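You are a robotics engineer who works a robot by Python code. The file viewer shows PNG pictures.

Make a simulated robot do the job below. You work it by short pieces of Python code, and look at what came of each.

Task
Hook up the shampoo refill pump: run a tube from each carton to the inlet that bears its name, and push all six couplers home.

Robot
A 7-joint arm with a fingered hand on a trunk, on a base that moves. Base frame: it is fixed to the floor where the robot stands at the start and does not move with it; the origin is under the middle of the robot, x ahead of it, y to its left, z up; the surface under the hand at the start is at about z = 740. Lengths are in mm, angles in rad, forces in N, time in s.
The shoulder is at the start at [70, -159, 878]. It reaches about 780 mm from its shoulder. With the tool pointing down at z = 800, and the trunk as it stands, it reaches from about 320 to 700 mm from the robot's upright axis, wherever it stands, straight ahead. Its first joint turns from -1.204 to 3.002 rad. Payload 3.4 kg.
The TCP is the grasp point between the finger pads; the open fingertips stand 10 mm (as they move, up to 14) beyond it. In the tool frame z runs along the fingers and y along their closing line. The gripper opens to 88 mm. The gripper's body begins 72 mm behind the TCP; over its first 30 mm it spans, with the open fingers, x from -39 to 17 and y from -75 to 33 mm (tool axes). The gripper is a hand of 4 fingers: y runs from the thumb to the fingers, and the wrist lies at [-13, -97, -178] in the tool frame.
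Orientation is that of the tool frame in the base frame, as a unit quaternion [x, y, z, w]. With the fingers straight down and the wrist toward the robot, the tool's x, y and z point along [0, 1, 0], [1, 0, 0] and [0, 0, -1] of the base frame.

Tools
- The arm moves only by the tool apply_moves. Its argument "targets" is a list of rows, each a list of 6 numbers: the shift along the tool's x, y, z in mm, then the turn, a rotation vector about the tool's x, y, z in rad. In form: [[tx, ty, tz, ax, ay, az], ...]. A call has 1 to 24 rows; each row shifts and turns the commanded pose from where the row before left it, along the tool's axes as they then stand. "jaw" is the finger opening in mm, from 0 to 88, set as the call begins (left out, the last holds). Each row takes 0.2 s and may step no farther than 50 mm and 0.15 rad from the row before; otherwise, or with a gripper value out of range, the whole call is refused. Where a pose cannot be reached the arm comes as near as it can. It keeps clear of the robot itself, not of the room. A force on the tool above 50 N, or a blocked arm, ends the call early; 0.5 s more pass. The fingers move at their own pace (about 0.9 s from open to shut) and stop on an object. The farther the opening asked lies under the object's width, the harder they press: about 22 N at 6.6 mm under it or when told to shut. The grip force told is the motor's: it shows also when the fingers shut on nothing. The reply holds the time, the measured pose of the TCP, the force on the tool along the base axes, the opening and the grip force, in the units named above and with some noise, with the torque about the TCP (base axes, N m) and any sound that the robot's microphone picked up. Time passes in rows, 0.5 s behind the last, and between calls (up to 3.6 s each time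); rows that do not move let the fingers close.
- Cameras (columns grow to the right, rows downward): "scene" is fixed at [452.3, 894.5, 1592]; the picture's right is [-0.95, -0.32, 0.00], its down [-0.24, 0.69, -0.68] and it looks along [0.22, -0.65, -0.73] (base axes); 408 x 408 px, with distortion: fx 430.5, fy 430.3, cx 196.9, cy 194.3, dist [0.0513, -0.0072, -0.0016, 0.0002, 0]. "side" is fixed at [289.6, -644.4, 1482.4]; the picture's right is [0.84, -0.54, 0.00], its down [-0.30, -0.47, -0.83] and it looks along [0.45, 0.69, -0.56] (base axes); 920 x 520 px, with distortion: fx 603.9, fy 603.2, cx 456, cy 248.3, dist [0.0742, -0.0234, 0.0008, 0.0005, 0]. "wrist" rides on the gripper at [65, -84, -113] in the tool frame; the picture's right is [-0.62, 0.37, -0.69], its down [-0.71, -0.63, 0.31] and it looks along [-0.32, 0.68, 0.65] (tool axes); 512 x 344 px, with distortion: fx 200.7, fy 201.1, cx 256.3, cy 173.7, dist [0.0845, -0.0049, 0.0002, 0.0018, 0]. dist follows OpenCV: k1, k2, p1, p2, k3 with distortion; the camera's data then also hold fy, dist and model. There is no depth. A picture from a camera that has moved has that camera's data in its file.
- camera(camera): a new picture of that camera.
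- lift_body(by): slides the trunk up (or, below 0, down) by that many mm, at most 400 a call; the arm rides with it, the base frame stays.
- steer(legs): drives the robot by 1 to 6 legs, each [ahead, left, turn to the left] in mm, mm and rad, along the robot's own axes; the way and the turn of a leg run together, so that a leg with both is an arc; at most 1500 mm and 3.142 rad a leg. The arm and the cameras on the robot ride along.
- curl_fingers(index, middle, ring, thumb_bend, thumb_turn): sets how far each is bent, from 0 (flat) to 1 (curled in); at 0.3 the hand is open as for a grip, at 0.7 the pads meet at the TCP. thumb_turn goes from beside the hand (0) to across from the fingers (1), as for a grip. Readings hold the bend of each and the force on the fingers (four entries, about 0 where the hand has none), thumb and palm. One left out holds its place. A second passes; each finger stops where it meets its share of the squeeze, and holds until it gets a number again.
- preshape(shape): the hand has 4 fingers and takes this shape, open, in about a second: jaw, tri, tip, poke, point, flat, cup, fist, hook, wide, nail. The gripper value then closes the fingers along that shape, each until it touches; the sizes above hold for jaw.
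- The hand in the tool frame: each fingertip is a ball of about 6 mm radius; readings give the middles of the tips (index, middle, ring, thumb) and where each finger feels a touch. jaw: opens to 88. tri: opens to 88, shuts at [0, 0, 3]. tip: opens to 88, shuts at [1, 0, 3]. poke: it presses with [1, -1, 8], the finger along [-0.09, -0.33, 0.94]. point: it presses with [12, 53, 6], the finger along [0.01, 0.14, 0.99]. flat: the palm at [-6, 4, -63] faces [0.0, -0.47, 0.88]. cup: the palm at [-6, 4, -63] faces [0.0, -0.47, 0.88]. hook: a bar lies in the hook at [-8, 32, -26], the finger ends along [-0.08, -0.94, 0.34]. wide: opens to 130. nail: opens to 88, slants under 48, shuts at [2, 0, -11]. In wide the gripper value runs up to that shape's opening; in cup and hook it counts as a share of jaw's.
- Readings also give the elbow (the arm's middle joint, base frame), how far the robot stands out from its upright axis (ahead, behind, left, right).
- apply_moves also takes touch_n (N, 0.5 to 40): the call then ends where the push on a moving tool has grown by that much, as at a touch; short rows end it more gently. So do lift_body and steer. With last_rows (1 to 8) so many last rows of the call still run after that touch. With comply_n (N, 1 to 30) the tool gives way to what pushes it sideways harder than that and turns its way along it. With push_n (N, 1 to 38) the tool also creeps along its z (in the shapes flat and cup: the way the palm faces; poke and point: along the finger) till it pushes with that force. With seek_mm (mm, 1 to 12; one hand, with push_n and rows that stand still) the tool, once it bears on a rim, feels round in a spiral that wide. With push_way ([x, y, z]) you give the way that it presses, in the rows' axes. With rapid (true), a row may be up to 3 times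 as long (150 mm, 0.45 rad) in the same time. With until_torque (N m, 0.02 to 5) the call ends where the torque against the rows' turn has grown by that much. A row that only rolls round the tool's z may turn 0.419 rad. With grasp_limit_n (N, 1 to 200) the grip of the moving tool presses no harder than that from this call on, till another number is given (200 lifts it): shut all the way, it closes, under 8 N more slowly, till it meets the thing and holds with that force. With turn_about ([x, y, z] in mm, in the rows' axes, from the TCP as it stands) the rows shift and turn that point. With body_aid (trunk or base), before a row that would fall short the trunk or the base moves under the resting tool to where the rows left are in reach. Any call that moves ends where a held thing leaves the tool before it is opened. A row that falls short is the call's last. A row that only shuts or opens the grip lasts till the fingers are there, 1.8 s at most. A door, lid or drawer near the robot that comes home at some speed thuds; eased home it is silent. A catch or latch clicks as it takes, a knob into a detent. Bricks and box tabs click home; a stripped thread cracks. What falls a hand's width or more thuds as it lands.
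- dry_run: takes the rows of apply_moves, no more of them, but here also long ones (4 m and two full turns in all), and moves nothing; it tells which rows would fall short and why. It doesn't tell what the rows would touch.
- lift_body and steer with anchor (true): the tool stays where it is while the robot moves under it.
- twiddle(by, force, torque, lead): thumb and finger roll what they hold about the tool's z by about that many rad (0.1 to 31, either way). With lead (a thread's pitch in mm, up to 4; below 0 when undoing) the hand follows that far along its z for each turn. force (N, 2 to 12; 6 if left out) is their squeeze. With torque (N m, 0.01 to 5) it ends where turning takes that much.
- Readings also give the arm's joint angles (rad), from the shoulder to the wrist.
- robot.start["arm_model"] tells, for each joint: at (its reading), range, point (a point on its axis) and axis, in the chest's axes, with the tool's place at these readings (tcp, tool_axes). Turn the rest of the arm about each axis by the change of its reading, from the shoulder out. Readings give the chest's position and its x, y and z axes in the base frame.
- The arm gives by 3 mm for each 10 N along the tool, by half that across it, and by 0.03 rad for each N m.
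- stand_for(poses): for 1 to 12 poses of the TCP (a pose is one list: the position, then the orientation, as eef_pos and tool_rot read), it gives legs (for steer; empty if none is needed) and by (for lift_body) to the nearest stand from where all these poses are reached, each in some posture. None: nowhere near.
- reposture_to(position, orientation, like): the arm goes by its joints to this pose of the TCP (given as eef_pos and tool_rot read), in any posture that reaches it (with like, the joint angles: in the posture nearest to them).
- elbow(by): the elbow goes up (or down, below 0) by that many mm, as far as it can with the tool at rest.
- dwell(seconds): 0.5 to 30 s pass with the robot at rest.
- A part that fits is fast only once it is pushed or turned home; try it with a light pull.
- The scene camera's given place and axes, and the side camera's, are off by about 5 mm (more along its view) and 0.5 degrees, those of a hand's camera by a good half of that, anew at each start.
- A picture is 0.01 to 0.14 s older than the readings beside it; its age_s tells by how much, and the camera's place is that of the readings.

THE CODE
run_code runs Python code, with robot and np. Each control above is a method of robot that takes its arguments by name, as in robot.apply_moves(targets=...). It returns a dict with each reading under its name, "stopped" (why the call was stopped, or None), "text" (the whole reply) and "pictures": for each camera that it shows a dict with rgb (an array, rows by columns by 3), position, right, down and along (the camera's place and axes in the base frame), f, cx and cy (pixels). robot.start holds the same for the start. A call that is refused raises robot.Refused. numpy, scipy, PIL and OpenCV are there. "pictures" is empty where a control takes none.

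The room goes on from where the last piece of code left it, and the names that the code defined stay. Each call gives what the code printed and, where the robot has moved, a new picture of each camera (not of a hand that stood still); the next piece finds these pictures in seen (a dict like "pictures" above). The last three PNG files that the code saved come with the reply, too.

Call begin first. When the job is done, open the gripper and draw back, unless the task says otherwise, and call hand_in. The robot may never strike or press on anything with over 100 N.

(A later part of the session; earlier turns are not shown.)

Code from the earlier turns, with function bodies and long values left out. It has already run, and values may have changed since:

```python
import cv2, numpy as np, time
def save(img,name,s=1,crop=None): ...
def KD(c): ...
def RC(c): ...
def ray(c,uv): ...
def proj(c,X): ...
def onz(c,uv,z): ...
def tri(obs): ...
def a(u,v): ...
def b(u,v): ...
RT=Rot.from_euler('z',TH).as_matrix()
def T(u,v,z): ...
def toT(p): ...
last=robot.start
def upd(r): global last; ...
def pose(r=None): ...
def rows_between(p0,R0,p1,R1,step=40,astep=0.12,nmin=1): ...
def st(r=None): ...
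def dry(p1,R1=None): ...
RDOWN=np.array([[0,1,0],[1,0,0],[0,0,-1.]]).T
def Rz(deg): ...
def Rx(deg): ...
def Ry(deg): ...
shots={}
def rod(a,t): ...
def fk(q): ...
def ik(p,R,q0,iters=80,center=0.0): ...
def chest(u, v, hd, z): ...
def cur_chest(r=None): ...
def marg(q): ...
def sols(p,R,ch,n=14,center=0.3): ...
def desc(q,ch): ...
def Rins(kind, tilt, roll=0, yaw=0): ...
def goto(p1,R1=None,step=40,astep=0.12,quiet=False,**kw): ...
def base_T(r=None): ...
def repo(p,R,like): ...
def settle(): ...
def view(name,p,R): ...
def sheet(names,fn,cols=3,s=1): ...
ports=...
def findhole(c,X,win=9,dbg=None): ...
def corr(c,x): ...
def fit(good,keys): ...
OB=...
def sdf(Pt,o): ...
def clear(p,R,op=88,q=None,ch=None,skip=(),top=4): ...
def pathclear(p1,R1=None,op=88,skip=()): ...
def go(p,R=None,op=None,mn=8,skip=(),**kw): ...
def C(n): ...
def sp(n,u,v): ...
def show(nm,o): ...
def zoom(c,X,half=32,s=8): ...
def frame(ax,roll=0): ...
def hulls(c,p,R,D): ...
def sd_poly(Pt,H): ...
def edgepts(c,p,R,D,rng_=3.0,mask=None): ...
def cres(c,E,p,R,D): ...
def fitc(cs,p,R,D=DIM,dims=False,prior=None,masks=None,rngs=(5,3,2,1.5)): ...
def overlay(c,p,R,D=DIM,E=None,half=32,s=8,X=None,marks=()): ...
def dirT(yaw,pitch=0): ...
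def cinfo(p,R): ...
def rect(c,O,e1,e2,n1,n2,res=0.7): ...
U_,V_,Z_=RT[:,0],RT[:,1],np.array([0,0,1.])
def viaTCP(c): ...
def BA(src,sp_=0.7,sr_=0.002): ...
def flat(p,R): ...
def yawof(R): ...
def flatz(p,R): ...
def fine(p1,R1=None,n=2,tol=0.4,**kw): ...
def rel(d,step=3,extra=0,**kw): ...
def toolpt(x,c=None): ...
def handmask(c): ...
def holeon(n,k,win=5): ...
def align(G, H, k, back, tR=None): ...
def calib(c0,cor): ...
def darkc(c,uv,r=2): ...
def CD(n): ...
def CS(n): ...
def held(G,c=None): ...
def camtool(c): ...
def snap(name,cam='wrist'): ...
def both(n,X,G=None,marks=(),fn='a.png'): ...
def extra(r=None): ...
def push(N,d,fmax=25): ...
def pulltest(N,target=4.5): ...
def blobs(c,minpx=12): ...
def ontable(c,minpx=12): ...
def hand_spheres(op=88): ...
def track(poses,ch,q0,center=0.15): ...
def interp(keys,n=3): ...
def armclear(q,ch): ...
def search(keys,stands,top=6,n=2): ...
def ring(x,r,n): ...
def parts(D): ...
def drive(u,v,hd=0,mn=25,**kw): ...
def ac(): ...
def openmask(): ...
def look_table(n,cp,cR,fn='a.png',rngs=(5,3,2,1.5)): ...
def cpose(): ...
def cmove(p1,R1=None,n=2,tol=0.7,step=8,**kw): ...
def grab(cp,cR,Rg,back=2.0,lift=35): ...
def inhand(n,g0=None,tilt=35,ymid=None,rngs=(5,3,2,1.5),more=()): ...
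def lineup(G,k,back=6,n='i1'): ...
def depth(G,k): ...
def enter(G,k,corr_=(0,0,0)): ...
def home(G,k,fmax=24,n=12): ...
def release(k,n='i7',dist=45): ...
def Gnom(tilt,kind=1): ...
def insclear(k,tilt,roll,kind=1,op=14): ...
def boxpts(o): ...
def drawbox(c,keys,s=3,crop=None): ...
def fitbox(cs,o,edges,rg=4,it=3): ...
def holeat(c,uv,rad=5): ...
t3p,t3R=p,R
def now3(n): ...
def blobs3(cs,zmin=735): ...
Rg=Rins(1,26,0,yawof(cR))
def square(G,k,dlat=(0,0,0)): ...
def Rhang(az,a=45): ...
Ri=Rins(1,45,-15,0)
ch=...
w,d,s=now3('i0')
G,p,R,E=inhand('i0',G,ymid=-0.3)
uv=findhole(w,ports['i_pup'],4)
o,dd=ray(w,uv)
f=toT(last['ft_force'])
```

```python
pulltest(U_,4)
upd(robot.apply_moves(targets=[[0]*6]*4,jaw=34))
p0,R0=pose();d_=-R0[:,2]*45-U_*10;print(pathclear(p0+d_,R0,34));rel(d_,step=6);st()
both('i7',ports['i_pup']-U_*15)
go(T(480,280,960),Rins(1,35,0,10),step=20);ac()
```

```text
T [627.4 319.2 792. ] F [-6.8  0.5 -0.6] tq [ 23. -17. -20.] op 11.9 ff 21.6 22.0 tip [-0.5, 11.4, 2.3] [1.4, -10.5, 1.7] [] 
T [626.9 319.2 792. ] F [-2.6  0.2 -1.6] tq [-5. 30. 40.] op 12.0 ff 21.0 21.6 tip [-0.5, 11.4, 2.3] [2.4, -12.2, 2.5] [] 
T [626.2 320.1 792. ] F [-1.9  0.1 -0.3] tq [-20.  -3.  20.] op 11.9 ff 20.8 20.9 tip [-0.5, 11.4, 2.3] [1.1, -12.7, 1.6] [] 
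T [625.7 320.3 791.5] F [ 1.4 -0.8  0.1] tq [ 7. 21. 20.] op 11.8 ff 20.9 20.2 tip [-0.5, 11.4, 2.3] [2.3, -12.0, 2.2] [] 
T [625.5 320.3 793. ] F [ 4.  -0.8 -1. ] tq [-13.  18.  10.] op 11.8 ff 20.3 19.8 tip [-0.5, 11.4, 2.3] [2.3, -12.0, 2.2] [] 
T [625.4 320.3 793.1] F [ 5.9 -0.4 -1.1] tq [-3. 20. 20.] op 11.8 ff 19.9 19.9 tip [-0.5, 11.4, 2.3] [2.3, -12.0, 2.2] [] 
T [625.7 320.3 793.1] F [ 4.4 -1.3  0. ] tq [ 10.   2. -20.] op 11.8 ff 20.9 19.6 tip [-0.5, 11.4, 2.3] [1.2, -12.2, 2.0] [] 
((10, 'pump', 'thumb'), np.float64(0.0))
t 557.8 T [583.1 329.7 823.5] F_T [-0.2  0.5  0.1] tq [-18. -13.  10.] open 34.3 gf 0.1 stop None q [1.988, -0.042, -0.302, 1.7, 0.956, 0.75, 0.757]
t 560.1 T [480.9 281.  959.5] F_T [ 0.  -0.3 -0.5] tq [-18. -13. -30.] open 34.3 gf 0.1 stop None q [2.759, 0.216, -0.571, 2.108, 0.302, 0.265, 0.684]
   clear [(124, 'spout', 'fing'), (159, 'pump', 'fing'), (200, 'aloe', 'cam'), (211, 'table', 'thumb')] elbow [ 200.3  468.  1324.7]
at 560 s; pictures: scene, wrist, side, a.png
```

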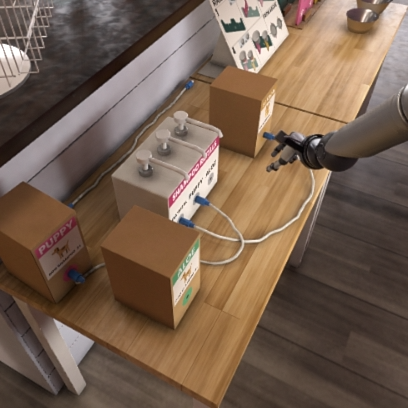

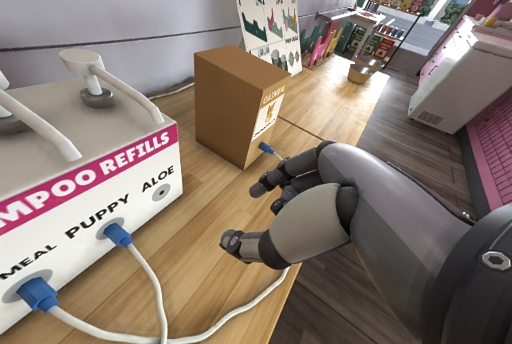

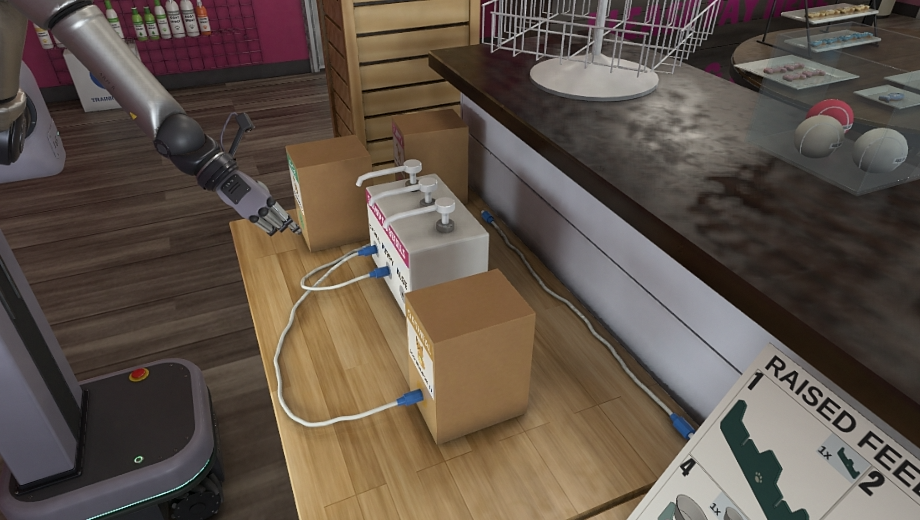

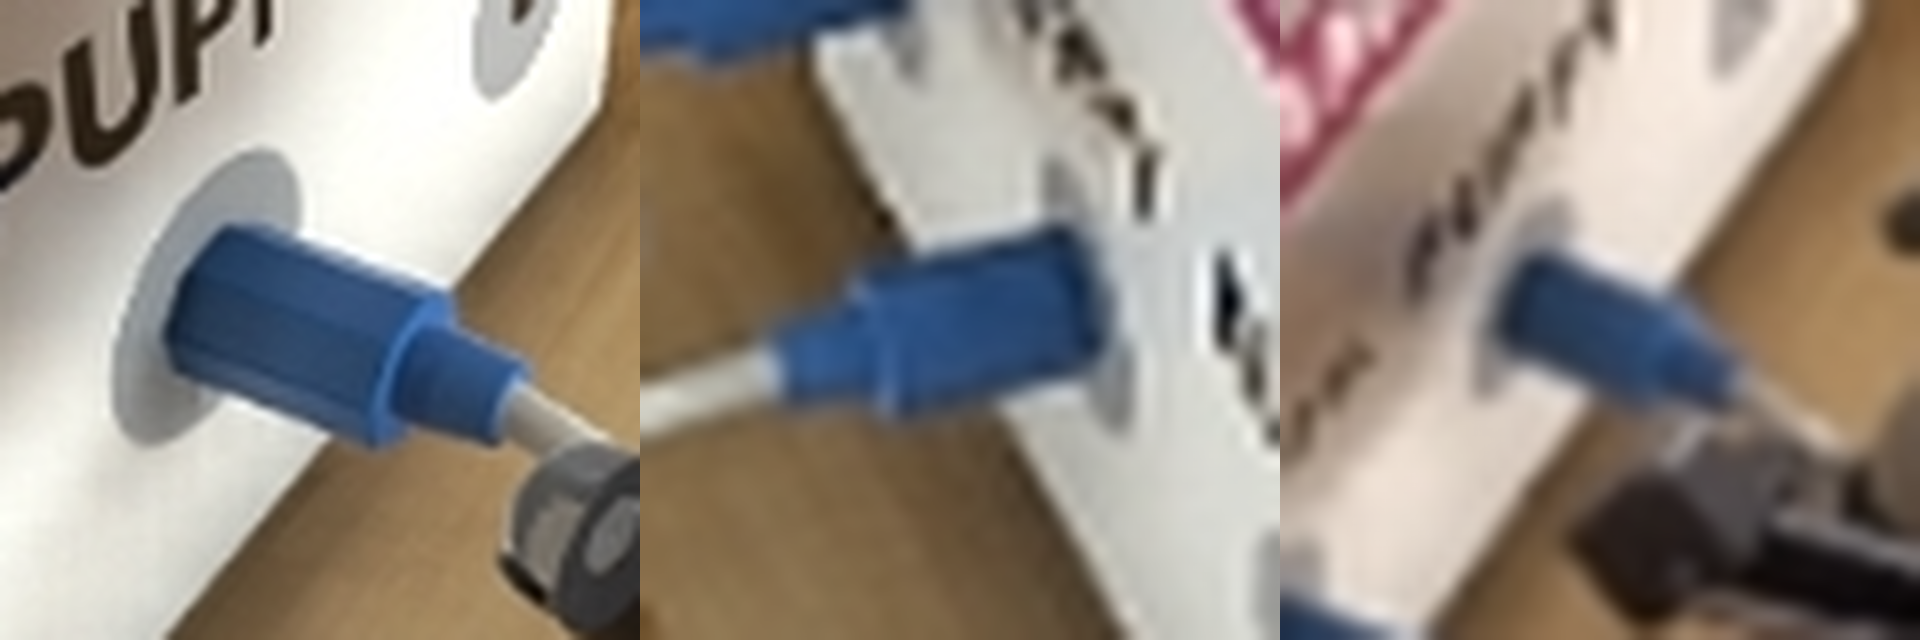

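```python
go(T(470,400,1060),Rins(1,10,0,70),step=30,quiet=True)
go(T(440,470,1080),RT@RDOWN,step=30);ac()
drive(10,118,0);drive(275,115,0);st();ac()
ch=cur_chest();print(last['chest position'])
Rg=Rins(2,0,6,-90)
for q in sols(T(780,-160,1100),Rg,ch): print(desc(q,ch))
print()
for q in sols(t3p+[0,0,3],Rg,ch): print(desc(q,ch))
```

```text
Traceback (most recent call last):
  File "code97", line 3, in <module>
    go(T(440,470,1080),RT@RDOWN,step=30);ac()
    ~~^^^^^^^^^^^^^^^^^^^^^^^^^^^^^^^^^^
  File "code15", line 41, in go
    if not t.startswith('every row'): raise RuntimeError(t.split('\n')[0])
                                      ^^^^^^^^^^^^^^^^^^^^^^^^^^^^^^^^^^^^
RuntimeError: would fall short: row 7, 8, 9, 10, 11, 12 (row 7: the arm would meet the robot's body; short by 7.0 mm and 0.035 rad; another posture of the arm reaches the last pose; with body_aid the robot looks for a place from which the rows are in reach)
at 564 s; pictures: scene, wrist, side
```

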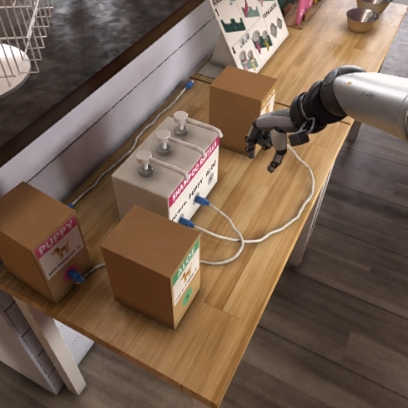

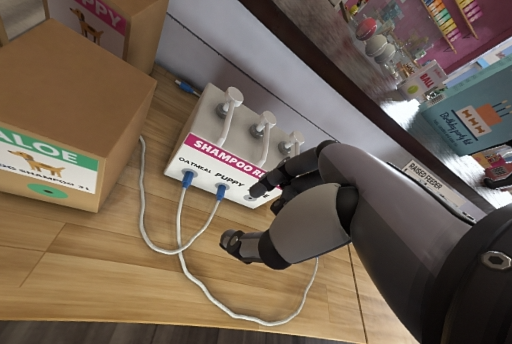

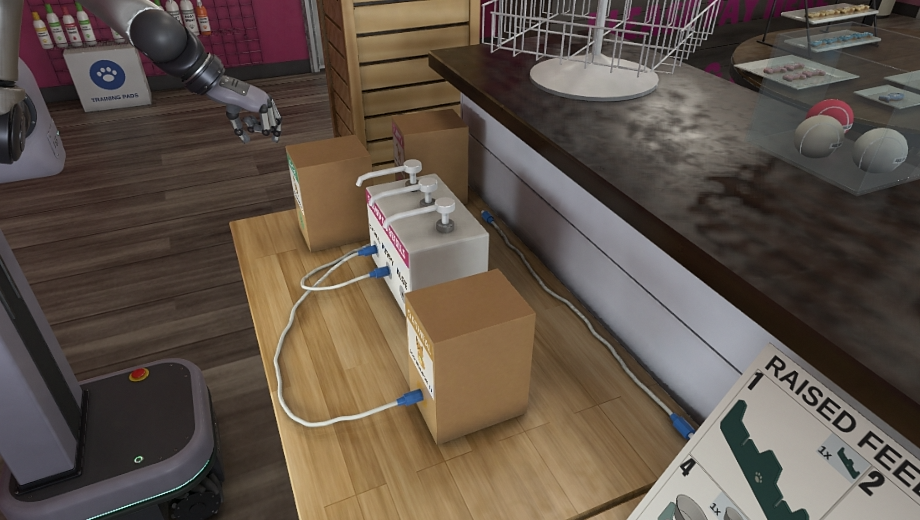

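```python
upd(robot.lift_body(by=90));st()
ch=cur_chest()
for q in sols(T(480,430,1180),RT@RDOWN,ch): print(desc(q,ch))
repo(T(480,430,1180),RT@RDOWN,[2.3,1.1,1.0,2.0,-1.6,-1.2,0.6]);ac()
drive(10,118,0);drive(275,115,0);st();ac()
ch=cur_chest();print(last['chest position'])
Rg=Rins(2,0,6,-90)
for q in sols(t3p+[0,0,3],Rg,(ch[0]-[0,0,90],ch[1])): print(desc(q,(ch[0]-[0,0,90],ch[1])))
```

```text
t 566.0 T [ 470.4  398.3 1148.7] F_T [ 0.3 -0.5 -0.9] tq [ 31.  -5. -10.] open 34.3 gf 0.1 stop None q [2.82, -0.272, -0.749, 2.002, -1.983, 0.74, 2.213]
q [ 2.29  1.31  1.37  1.9  -1.59 -1.44  0.58] m 0.56 elbow [ 155.  281. 1233.] wrist [ 383.  417. 1358.]
q [ 2.23  1.32  1.44  1.9   1.54  1.46 -2.56] m 0.44 elbow [ 157.  281. 1230.] wrist [ 383.  418. 1358.]
q [ 1.42  1.23  2.39  1.9  -1.79 -1.69  0.55] m 0.18 elbow [ 192.  288. 1176.] wrist [ 383.  417. 1358.]
t 569.2 T [ 479.6  429.9 1179.8] F_T [ 0.2  0.5 -0.8] tq [ 30.   5. -20.] open 34.3 gf 0.0 stop None q [2.59, 1.281, 1.03, 1.902, -1.529, -1.363, 0.588]
   clear [(233, 'spout', 'fing'), (244, 'aloe', 'fing'), (291, 'knobs', 'fing'), (295, 'pump', 'fing')] elbow [ 145.9  281.5 1251.9]
base [ 12.8 125.6   0.4] None
base [273.2 112.5   0. ] None
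t 574.9 T [ 745.5 -160.5 1181.1] F_T [-0.9 -0.3 -0.1] tq [ 15. -28. -10.] open 34.3 gf 0.1 stop None q [2.592, 1.279, 1.028, 1.902, -1.529, -1.365, 0.588]
   clear [(176, 'sign', 'fing'), (186, 'counter', 'fing'), (224, 'wall', 'fing'), (254, 'oat', 'thumb')] elbow [ 411.4 -307.5 1253.4]
[287.6, 66.1, 1171.8]
q [ 1.61  0.7   0.81  1.05  1.5   0.27 -2.49] m 0.52 elbow [ 571. -210. 1072.] wrist [ 820. -187.  919.]
q [ 1.79  0.22 -0.18  1.05 -1.51  0.26  1.41] m 0.62 elbow [ 615. -110. 1114.] wrist [ 820. -187.  919.]
q [1.77 0.49 0.29 1.05 2.75 0.05 2.97] m 0.03 elbow [ 595. -169. 1106.] wrist [ 820. -187.  919.]
q [ 1.78  0.48  0.28  1.05 -0.16 -0.04 -0.39] m 0.88 elbow [ 596. -167. 1107.] wrist [ 820. -187.  919.]
q [ 1.71  0.6   0.54  1.05 -1.4  -0.15  0.63] m 1.00 elbow [ 583. -192. 1092.] wrist [ 820. -187.  919.]
at 575 s; pictures: scene, wrist, side
```

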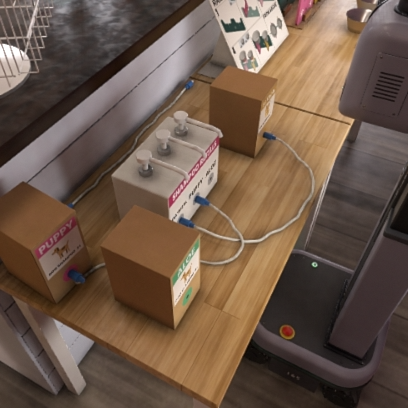

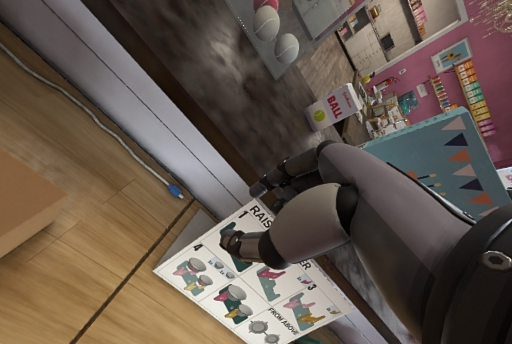

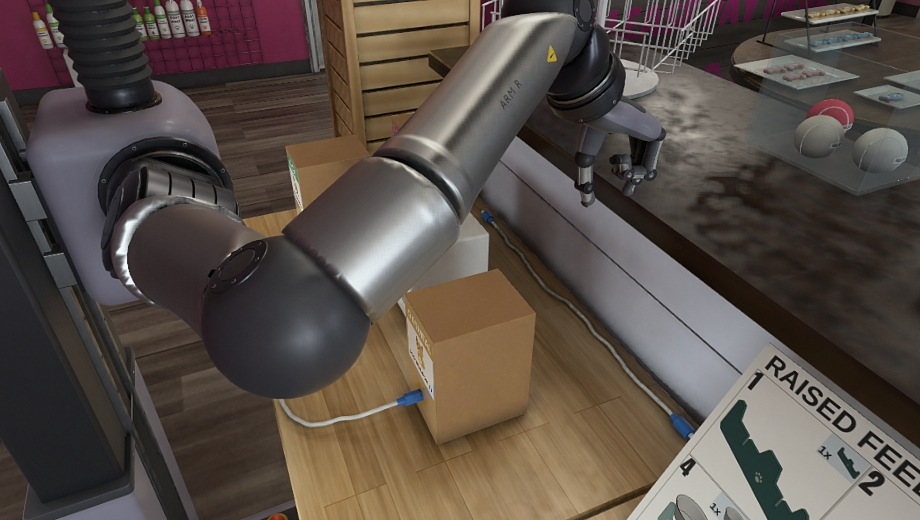

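```python
upd(robot.lift_body(by=-90));upd(robot.apply_moves(targets=[[0]*6]*2,jaw=30))
go(T(830,-160,940),Rg);ac();settle();snap('w0')
go(T(880,-165,850),Rg);ac();settle();snap('w1')
go(T(905,-185,785),Rg);ac();settle()
cp,cR=look_table('w2',t3p,t3R)
save(np.hstack([shots[n]['rgb'] for n in('w0','w1','w2')]),'b.png',1.25)
```

```text
t 579.0 T [ 829.6 -159.3  939.9] F_T [-0.1  0.3  0.4] tq [11. -8. 30.] open 29.6 gf 0.0 stop None q [2.251, 1.185, 0.829, 1.84, -1.871, -0.817, 0.782]
   clear [(49, 'counter', 'fing'), (75, 'sign', 'wrist'), (88, 'oat', 'cam'), (95, 'wall', 'fing')] elbow [ 454.6 -296.1 1146.7]
t 581.4 T [ 878.6 -165.1  849.1] F_T [0.8 0.6 0.3] tq [-10.  -2.   0.] open 29.6 gf 0.0 stop None q [1.977, 1.002, 0.798, 1.583, -1.96, -0.536, 0.888]
   clear [(37, 'oat', 'cam'), (47, 'wall', 'fing'), (51, 'sign', 'forearm'), (74, 'counter', 'palm')] elbow [ 505.7 -270.7 1128.2]
t 582.9 T [ 906.  -183.3  786.9] F_T [-0.1  0.6  0.1] tq [-38. -16.  20.] open 29.6 gf 0.0 stop None q [1.785, 0.864, 0.777, 1.321, -1.89, -0.353, 0.843]
   clear [(19, 'wall', 'fing'), (35, 'sign', 'forearm'), (36, 'table', 'thumb'), (67, 'oat', 'cam')] elbow [ 542.8 -243.  1105.8]
centre [ 936.9 -173.6  748.9] yaw -89.5 pitch -0.2 roll -0 tip [ 937.1 -200.6  748.8] (128, 0.1)
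reading minus camera-derived TCP [-0.4  0.3 -0.1]
at 583 s; pictures: scene, wrist, side, a.png, b.png
```

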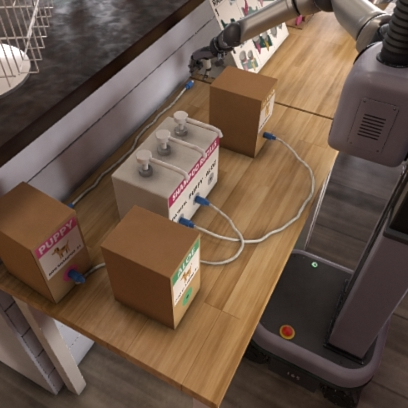

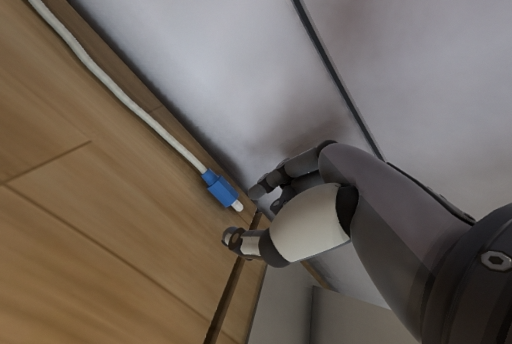

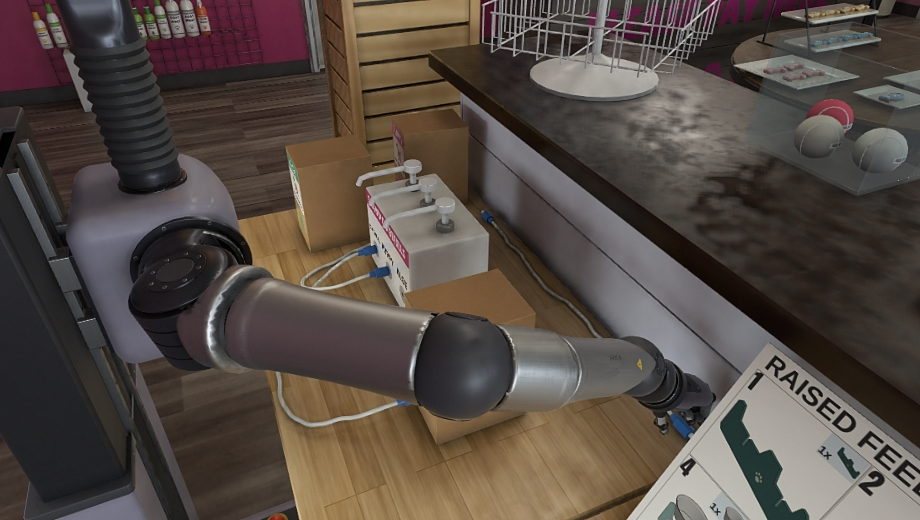

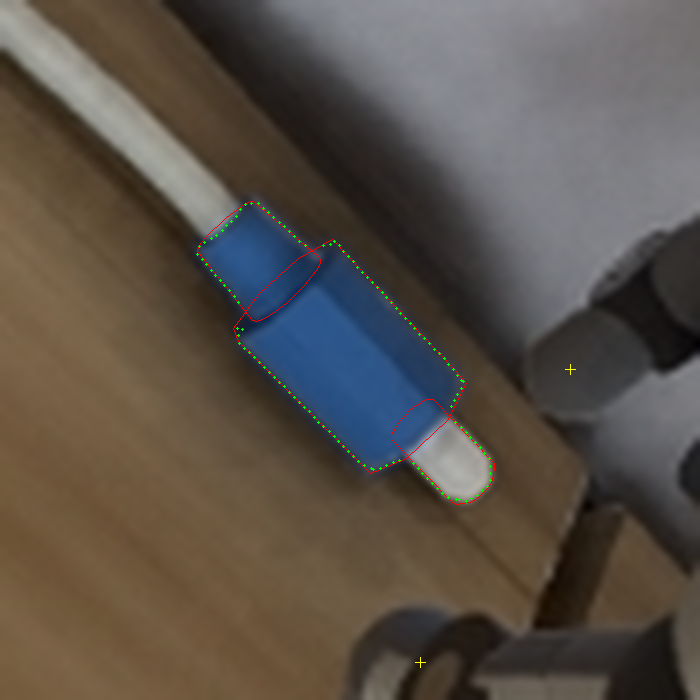

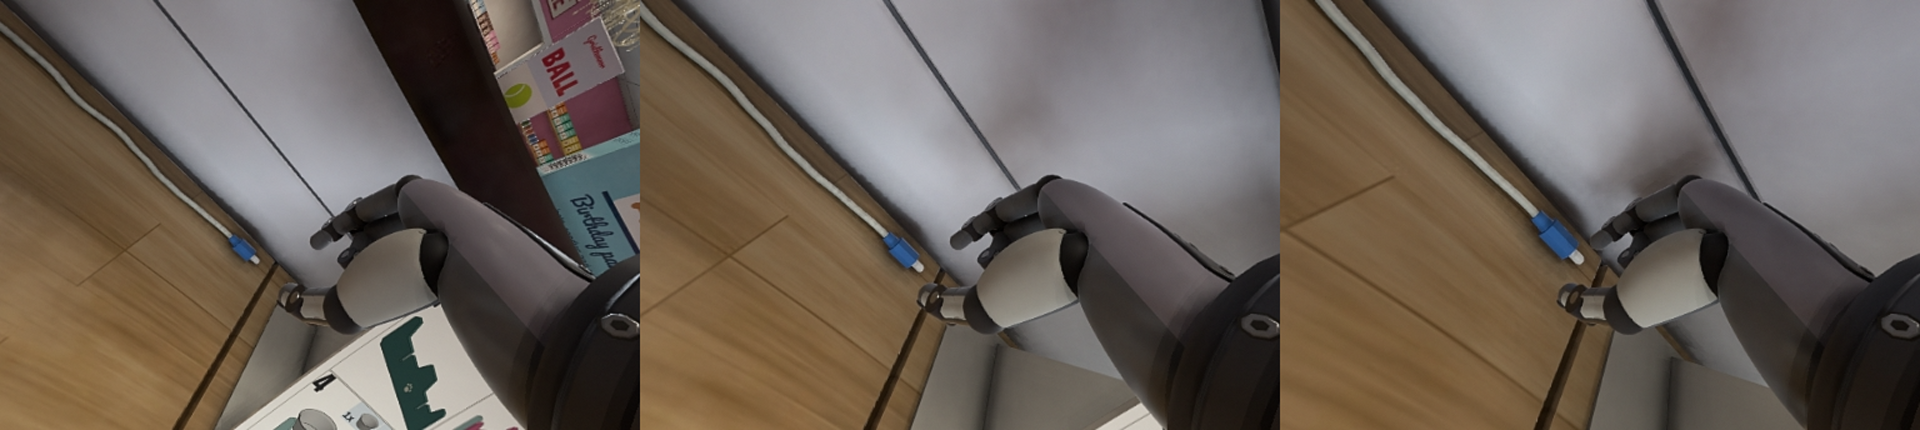

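```python
A=[];bb=[]
for n,(x0,y0,x1,y1) in {'w0':(123,0,262,168),'w1':(197,0,302,150),'w2':(297,0,381,155)}.items():
    c=C(n);g=c['rgb'].astype(float).sum(2)
    for y in range(20,140,10):
        xg=x0+(x1-x0)*(y-y0)/(y1-y0);xs=np.arange(int(xg)-12,int(xg)+13);v=g[y,xs];w_=np.clip(np.median(v)-v-40,0,None);x=(w_*xs).sum()/w_.sum()
        o,d_=ray(c,(x,y));o=toT(o);d_=toT(d_);nn=np.array([d_[2],-d_[0]]);nn/=np.linalg.norm(nn);A.append(nn);bb.append(nn@o[[0,2]])
sol=np.linalg.lstsq(np.array(A),np.array(bb),rcond=None)[0];print('groove u,z',sol,np.std(np.array(A)@sol-bb))
# index finger's outer outline in the wrist picture, taken at tool x=0
c=C('w2');tp,tR=shots['w2']['tp'],shots['w2']['tR']
for uv in [(249,190),(259,178),(270,167),(279,160),(300,152),(322,141)]:
    o,d_=ray(c,uv);ol=tR.T@(o-tp);dl=tR.T@d_;print(uv,ol+dl*(3-ol[0])/dl[0])
save(shots['w2']['rgb'],'a.png',6,(210,120,360,270))
```

```text
groove u,z [978.5 869.6] 0.5680813623818255
(249, 190) [ 3.  21.8  7.7]
(259, 178) [ 3.  35.3  2.6]
(270, 167) [ 3.  47.  -5.4]
(279, 160) [  3.   52.8 -13.5]
(300, 152) [  3.   50.2 -36.1]
(322, 141) [  3.   52.2 -54.8]
at 583 s; pictures: a.png
```

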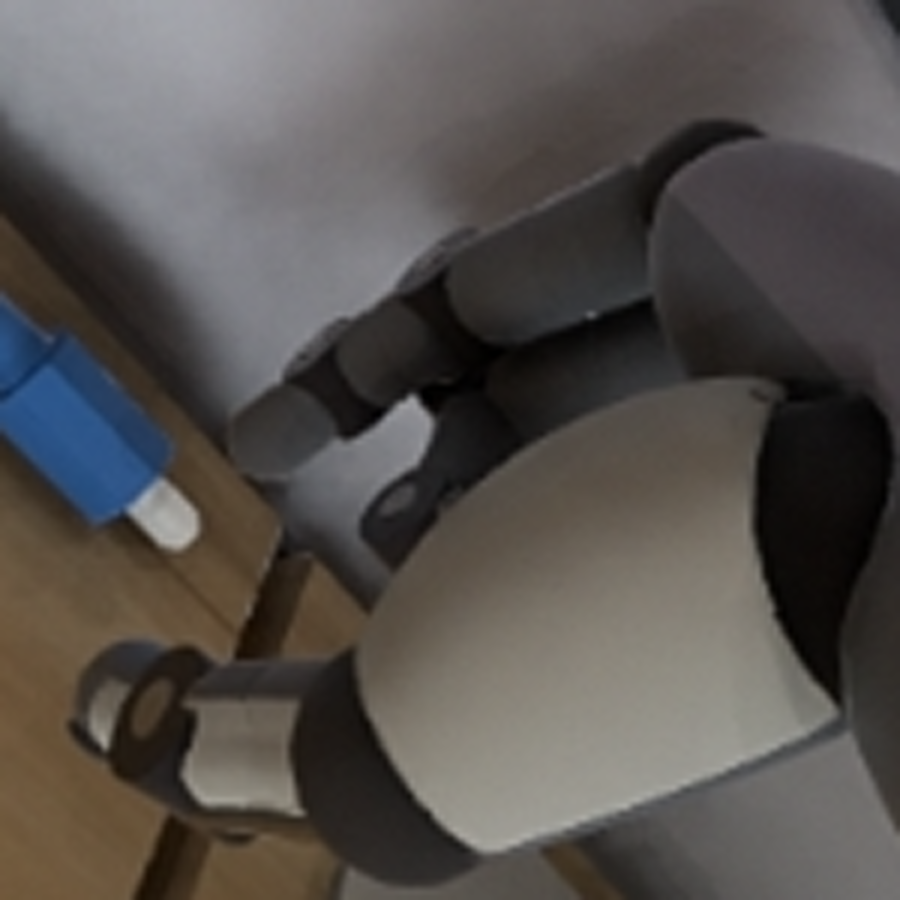

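```python
OB['wall']=[1080,0,103,1500,0,1060,0]
pg=cp-cR[:,0]*5-Rg@np.array([0,0,2.7])+T(-2,0,0.8)
cmove(pg+T(-8,0,20),Rg,touch_n=3)
cmove(pg+T(0,0,16),Rg,step=2,touch_n=3);extra()
cmove(pg,Rg,step=2,touch_n=3);extra()
upd(robot.apply_moves(targets=[[0]*6]*5,jaw=0));st();extra()
rel(T(-25,0,35),step=6);st();snap('g3')
save(zoom(C('g3'),toolpt([0,0,3],shots['g3']),50,8)[0],'a.png')
```

```text
cam TCP [ 925.7 -169.7  773.2] target [ 926.6 -168.6  772.4] F [ 0.3 -0.6 -0.7]
  cam TCP [ 933.6 -169.2  768.5] target [ 934.6 -168.6  768.4] F [ 1.1 -0.2 -0.3]
   | finger forces: [0.0, 0.0, 0.1, 0.0, 0.0, 0.0] ; fingertips: [[-0.1, 20.6, 3.6], [-8.3, -2.7, -39.0], [-21.8, -6.0, -47.2], [0.0, -21.0, 2.1]]
  cam TCP [ 933.8 -169.2  752.3] target [ 934.6 -168.6  752.4] F [-0.7  0.6  0.4]
   | finger forces: [0.1, 0.0, 0.0, 0.0, 0.0, 0.0] ; fingertips: [[-0.1, 20.6, 3.6], [-8.3, -2.7, -39.0], [-21.8, -6.0, -47.2], [0.0, -21.0, 2.1]]
t 593.2 T [ 935.  -169.1  753.5] F_T [ 0.3 -1.3 -0.2] tq [  8.  11. -20.] open 10.6 gf 22.0 stop None q [1.639, 0.714, 0.812, 1.101, -1.756, -0.291, 0.761]
   | mean force: [0.06, -0.02, -0.03] ; finger forces: [20.3, 0.1, 0.0, 0.0, 20.4, 0.1] ; fingertips: [[0.9, 10.6, 3.1], [-6.9, -2.9, -47.9], [-20.8, -6.1, -53.8], [0.6, -12.9, 1.9]] ; touch: [[1.5, 8.5, 2.6], -, -, [0.0, -10.5, 1.6]]
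t 595.3 T [ 909.8 -167.1  787.5] F_T [-0.4 -0.5 -0.4] tq [ -7. -21.  10.] open 10.6 gf 22.1 stop None q [1.789, 0.836, 0.784, 1.337, -1.939, -0.379, 0.916]
at 595 s; pictures: scene, wrist, side, a.png
```

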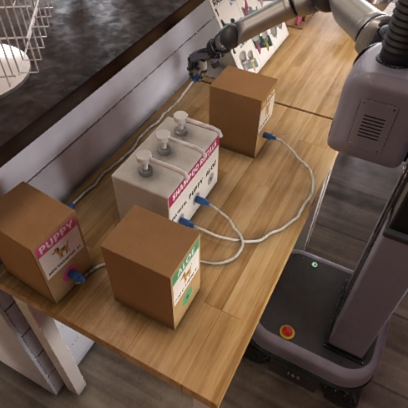

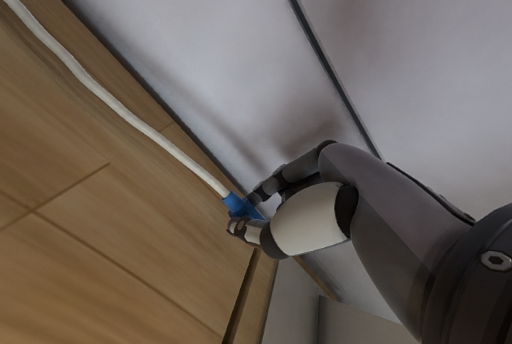

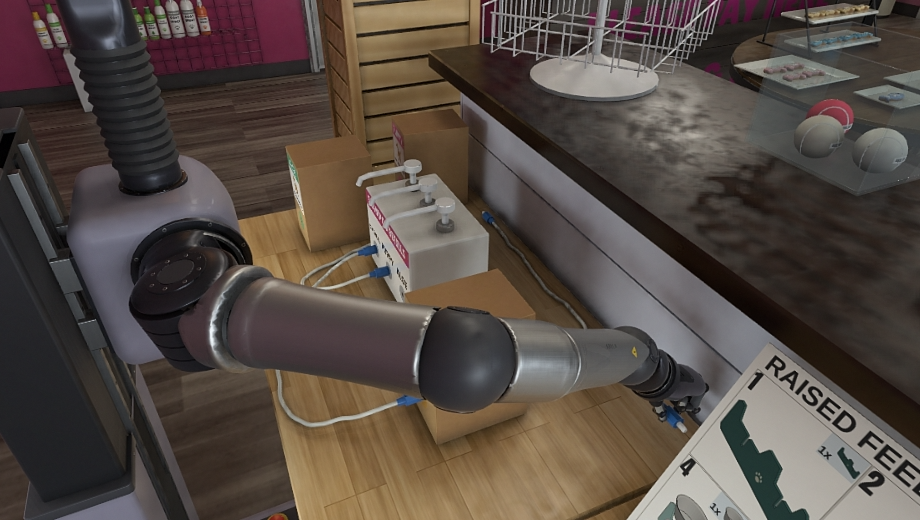

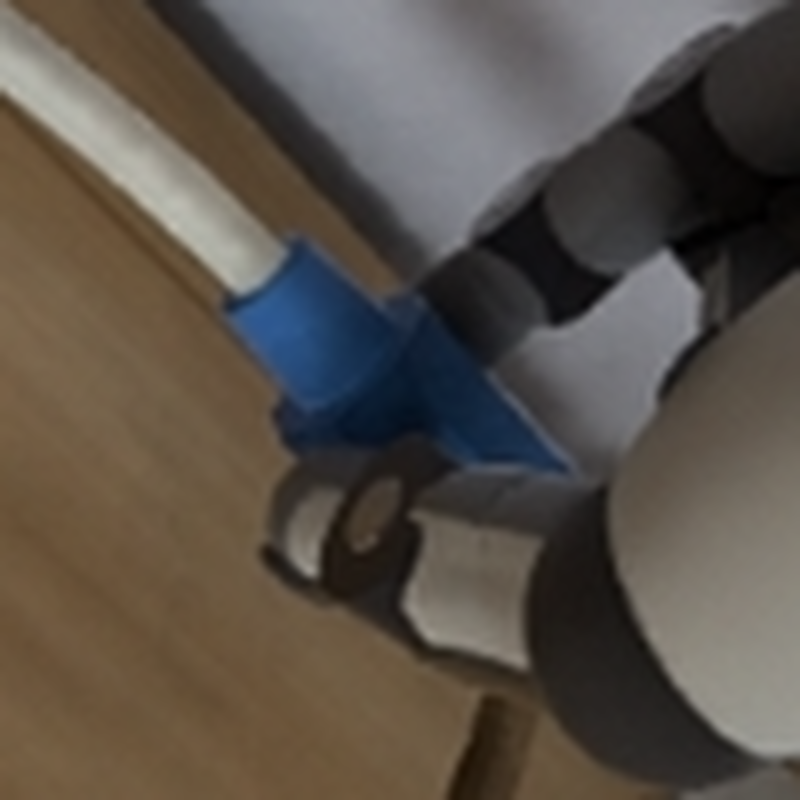

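```python
w,d,s=now3('z0')
save(shots['z0']['rgb'],'a.png',2);save(shots['z0s']['rgb'],'b.png',1.5);save(shots['z0c']['rgb'],'c.png',2.5)
st()
```

```text
t 595.3 T [ 909.8 -167.1  787.5] F_T [-0.4 -0.5 -0.4] tq [ -7. -21.  10.] open 10.6 gf 22.1 stop None q [1.789, 0.836, 0.784, 1.337, -1.939, -0.379, 0.916]
at 595 s; pictures: a.png, b.png, c.png
```

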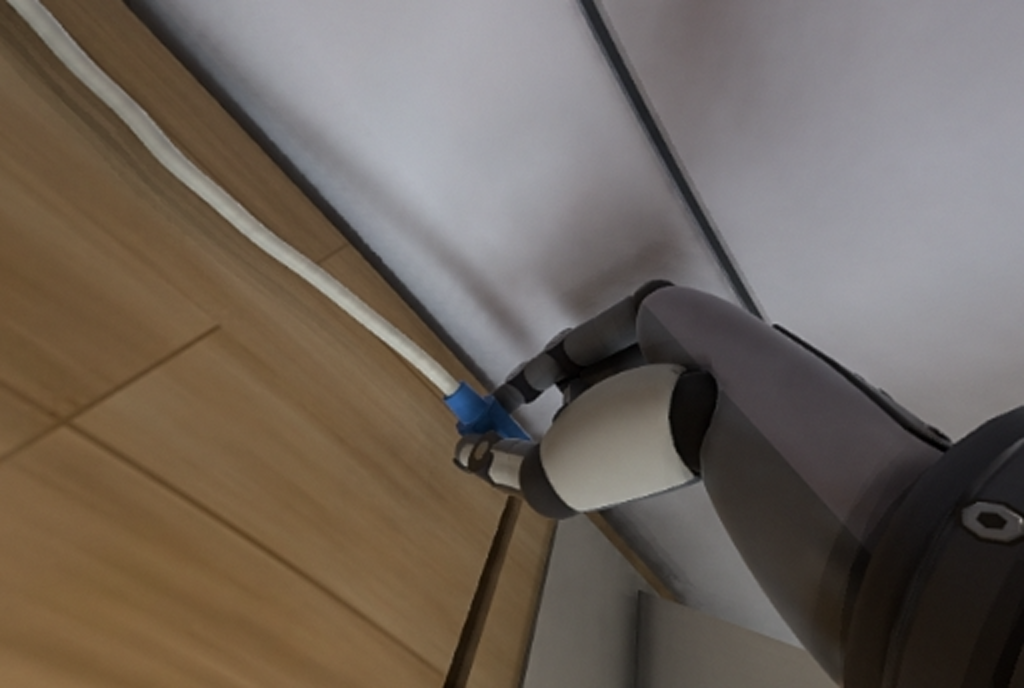

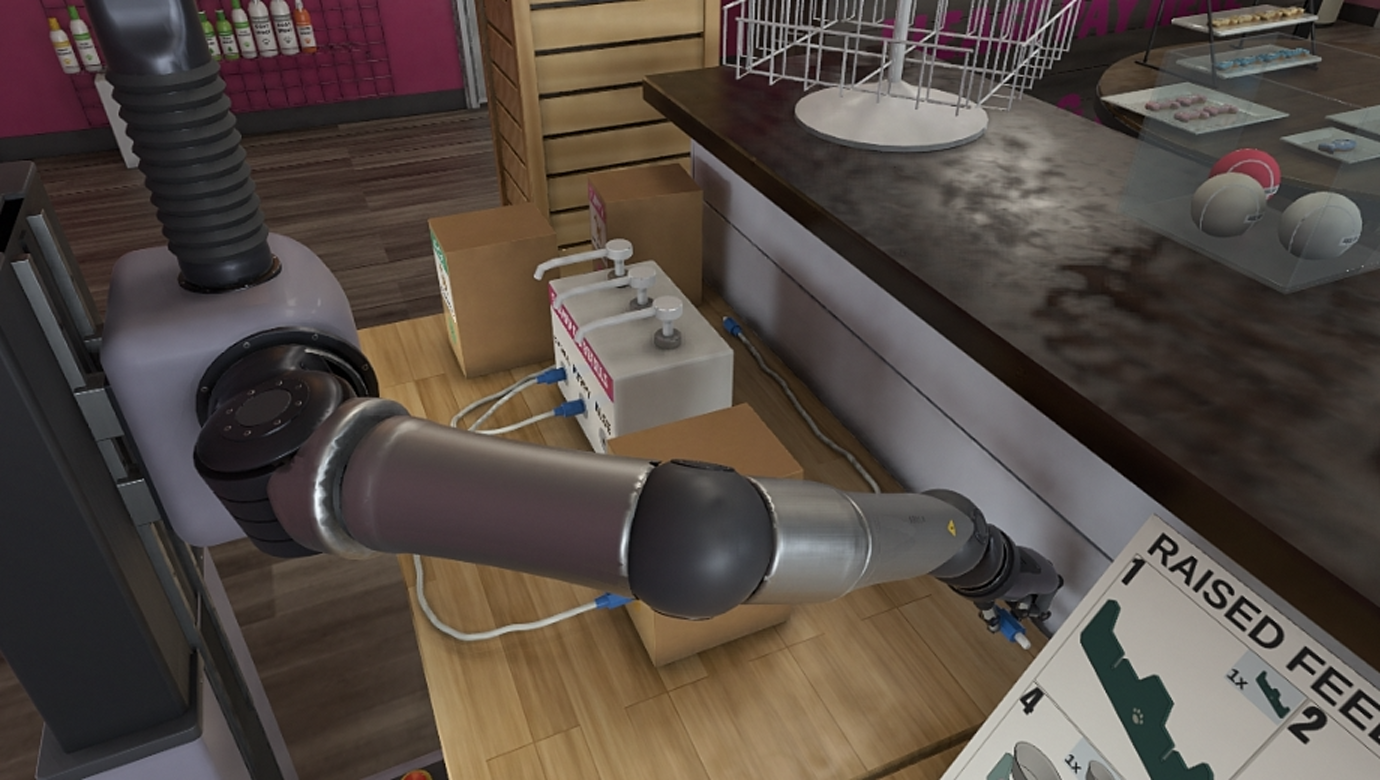

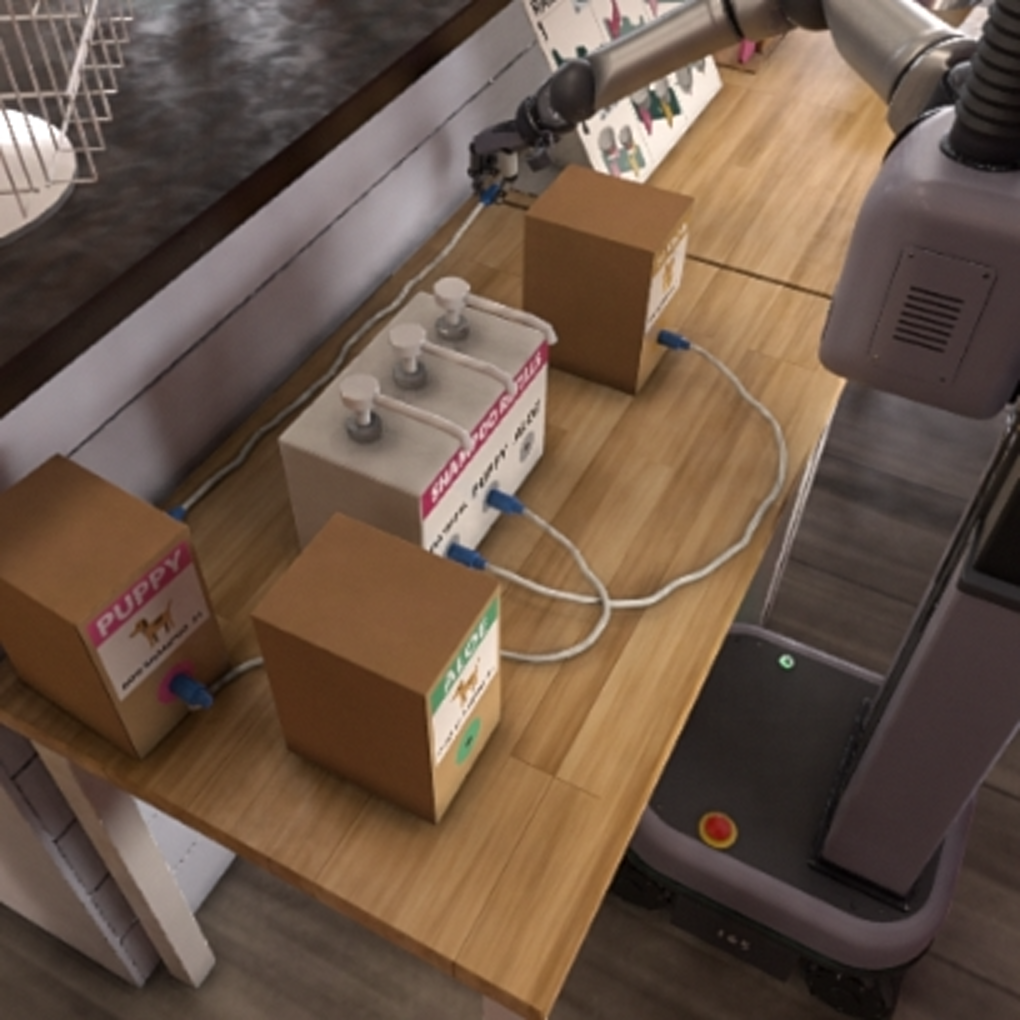

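```python
go(T(835,-160,950),step=20);ac()
go(T(825,-160,1080),step=20);ac()
```

```text
t 597.8 T [ 834.6 -161.   951.6] F_T [ 0.5 -0.  -0.9] tq [-61.   0.  30.] open 10.6 gf 22.1 stop None q [2.276, 1.175, 0.826, 1.819, -1.84, -0.826, 0.754]
   clear [(41, 'counter', 'fing'), (76, 'sign', 'wrist'), (100, 'oat', 'cam'), (100, 'wall', 'fing')] elbow [ 456.2 -293.3 1154.1]
t 600.3 T [ 824.  -160.  1080.5] F_T [ 0.3 -0.1  0.6] tq [-17. -23. -20.] open 10.1 gf 21.8 stop None q [2.506, 1.105, 0.927, 1.703, -1.552, -1.089, 0.562]
   clear [(74, 'counter', 'fing'), (116, 'sign', 'fing'), (124, 'wall', 'fing'), (181, 'oat', 'thumb')] elbow [ 447.5 -282.4 1185.6]
at 600 s; pictures: scene, wrist, side
```

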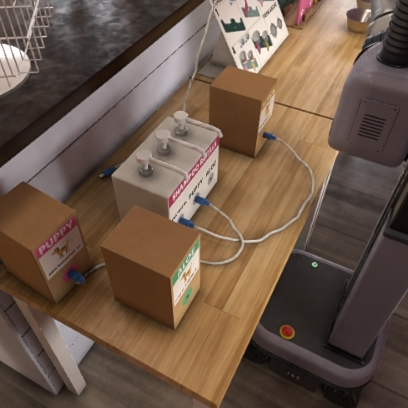

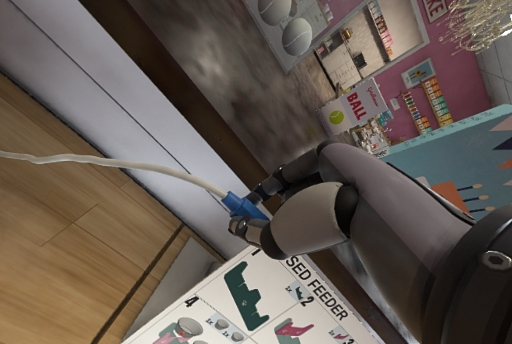

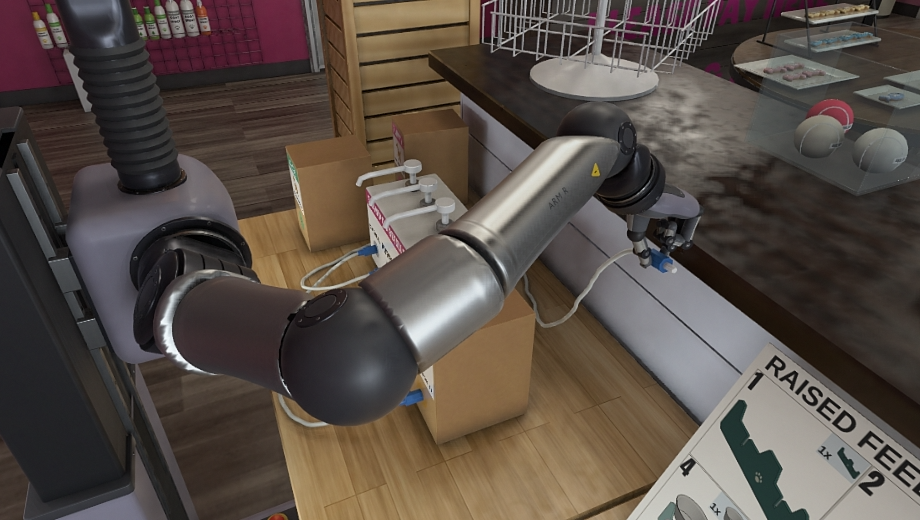

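```python
upd(robot.lift_body(by=110));st()
go(T(830,-180,1300),Rins(2,5,30,-90),step=20);ac()
```

```text
t 604.6 T [ 824.1 -159.7 1189.9] F_T [-0.6 -0.3  0.1] tq [-66. -31.  20.] open 10.1 gf 22.5 stop None q [2.478, 1.114, 0.962, 1.702, -1.566, -1.103, 0.564]
t 606.6 T [ 831.3 -181.9 1299.4] F_T [-0.1 -0.4  0.2] tq [-23.  17.  10.] open 10.0 gf 21.6 stop None q [2.656, 1.204, 0.993, 1.785, -1.833, -0.984, 0.639]
   clear [(248, 'counter', 'thumb'), (258, 'sign', 'thumb'), (271, 'wall', 'fing'), (288, 'oat', 'upper')] elbow [ 418.8 -296.3 1291.3]
at 607 s; pictures: scene, wrist, side
```

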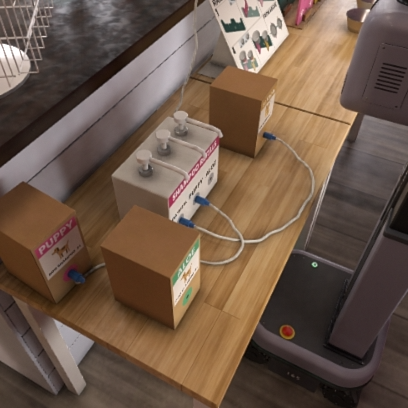

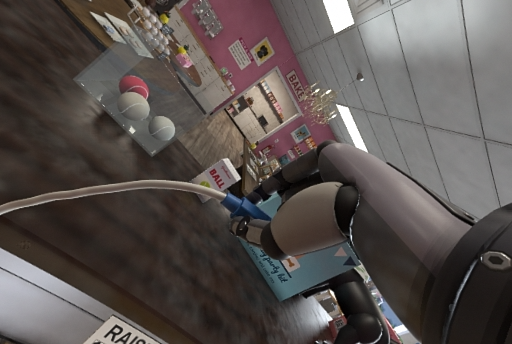

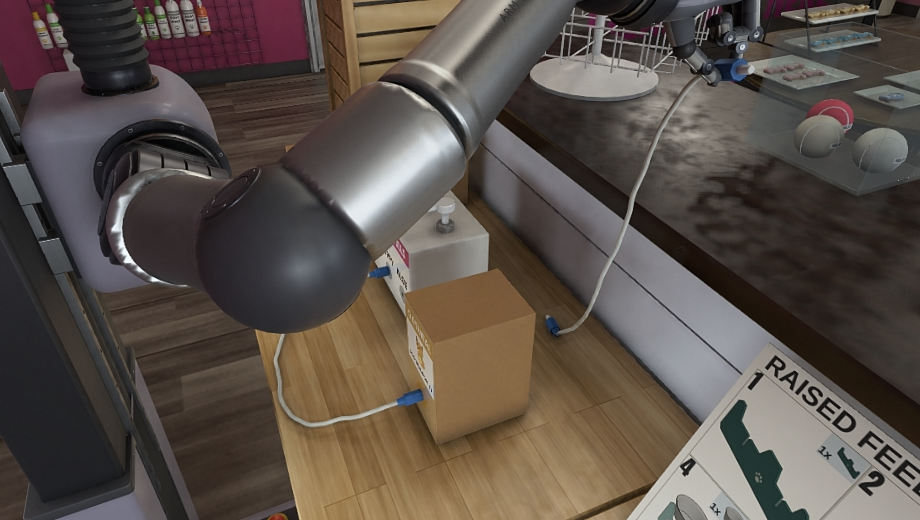

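```python
go(T(825,-215,1400),Rins(2,5,45,-90),step=15);ac()
go(T(820,-230,1470),Rins(2,5,55,-90),step=12);ac()
upd(robot.dwell(seconds=1.5))
w,d,s=now3('h0');blobs3([d,s])
```

```text
t 612.7 T [ 823.2 -214.3 1400.6] F_T [-0.7 -0.3 -0.6] tq [-8. 49. 20.] open 10.3 gf 22.5 stop None q [2.674, 1.246, 1.143, 1.693, -1.894, -0.894, 0.562]
   clear [(290, 'oat', 'upper'), (342, 'sign', 'thumb'), (344, 'counter', 'thumb'), (361, 'wall', 'thumb')] elbow [ 406.8 -302.8 1291.2]
t 614.6 T [ 822.  -229.2 1468. ] F_T [-1.  -0.1 -1. ] tq [-34.  25.  20.] open 10.2 gf 21.7 stop None q [2.686, 1.203, 1.208, 1.573, -1.916, -0.796, 0.52]
   clear [(289, 'oat', 'upper'), (368, 'sign', 'upper'), (382, 'spout', 'upper'), (391, 'table', 'upper')] elbow [ 409.1 -295.6 1296. ]
  3D blob [616.1 345.5 826. ] [0.8 0.8] [367.9 250.2] [201.  200.3]
  3D blob [629.4 395.9 791. ] [0.3 0.3] [367.9 250.2] [185.7 221.8]
  3D blob [629.3 317.5 790.4] [0.7 0.7] [379.7 271.9] [201.  200.3]
  3D blob [644.  368.7 751.7] [1.8 1.8] [379.7 271.9] [185.7 221.8]
  3D blob [ 871.1 -163.5  839.5] [0.9 0.9] [651.1 391. ] [204.9  66.7]
  3D blob [574.5   1.9 788.6] [0.1 0.1] [410.3 397.9] [269.3 135.8]
at 617 s; pictures: scene, wrist, side
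```

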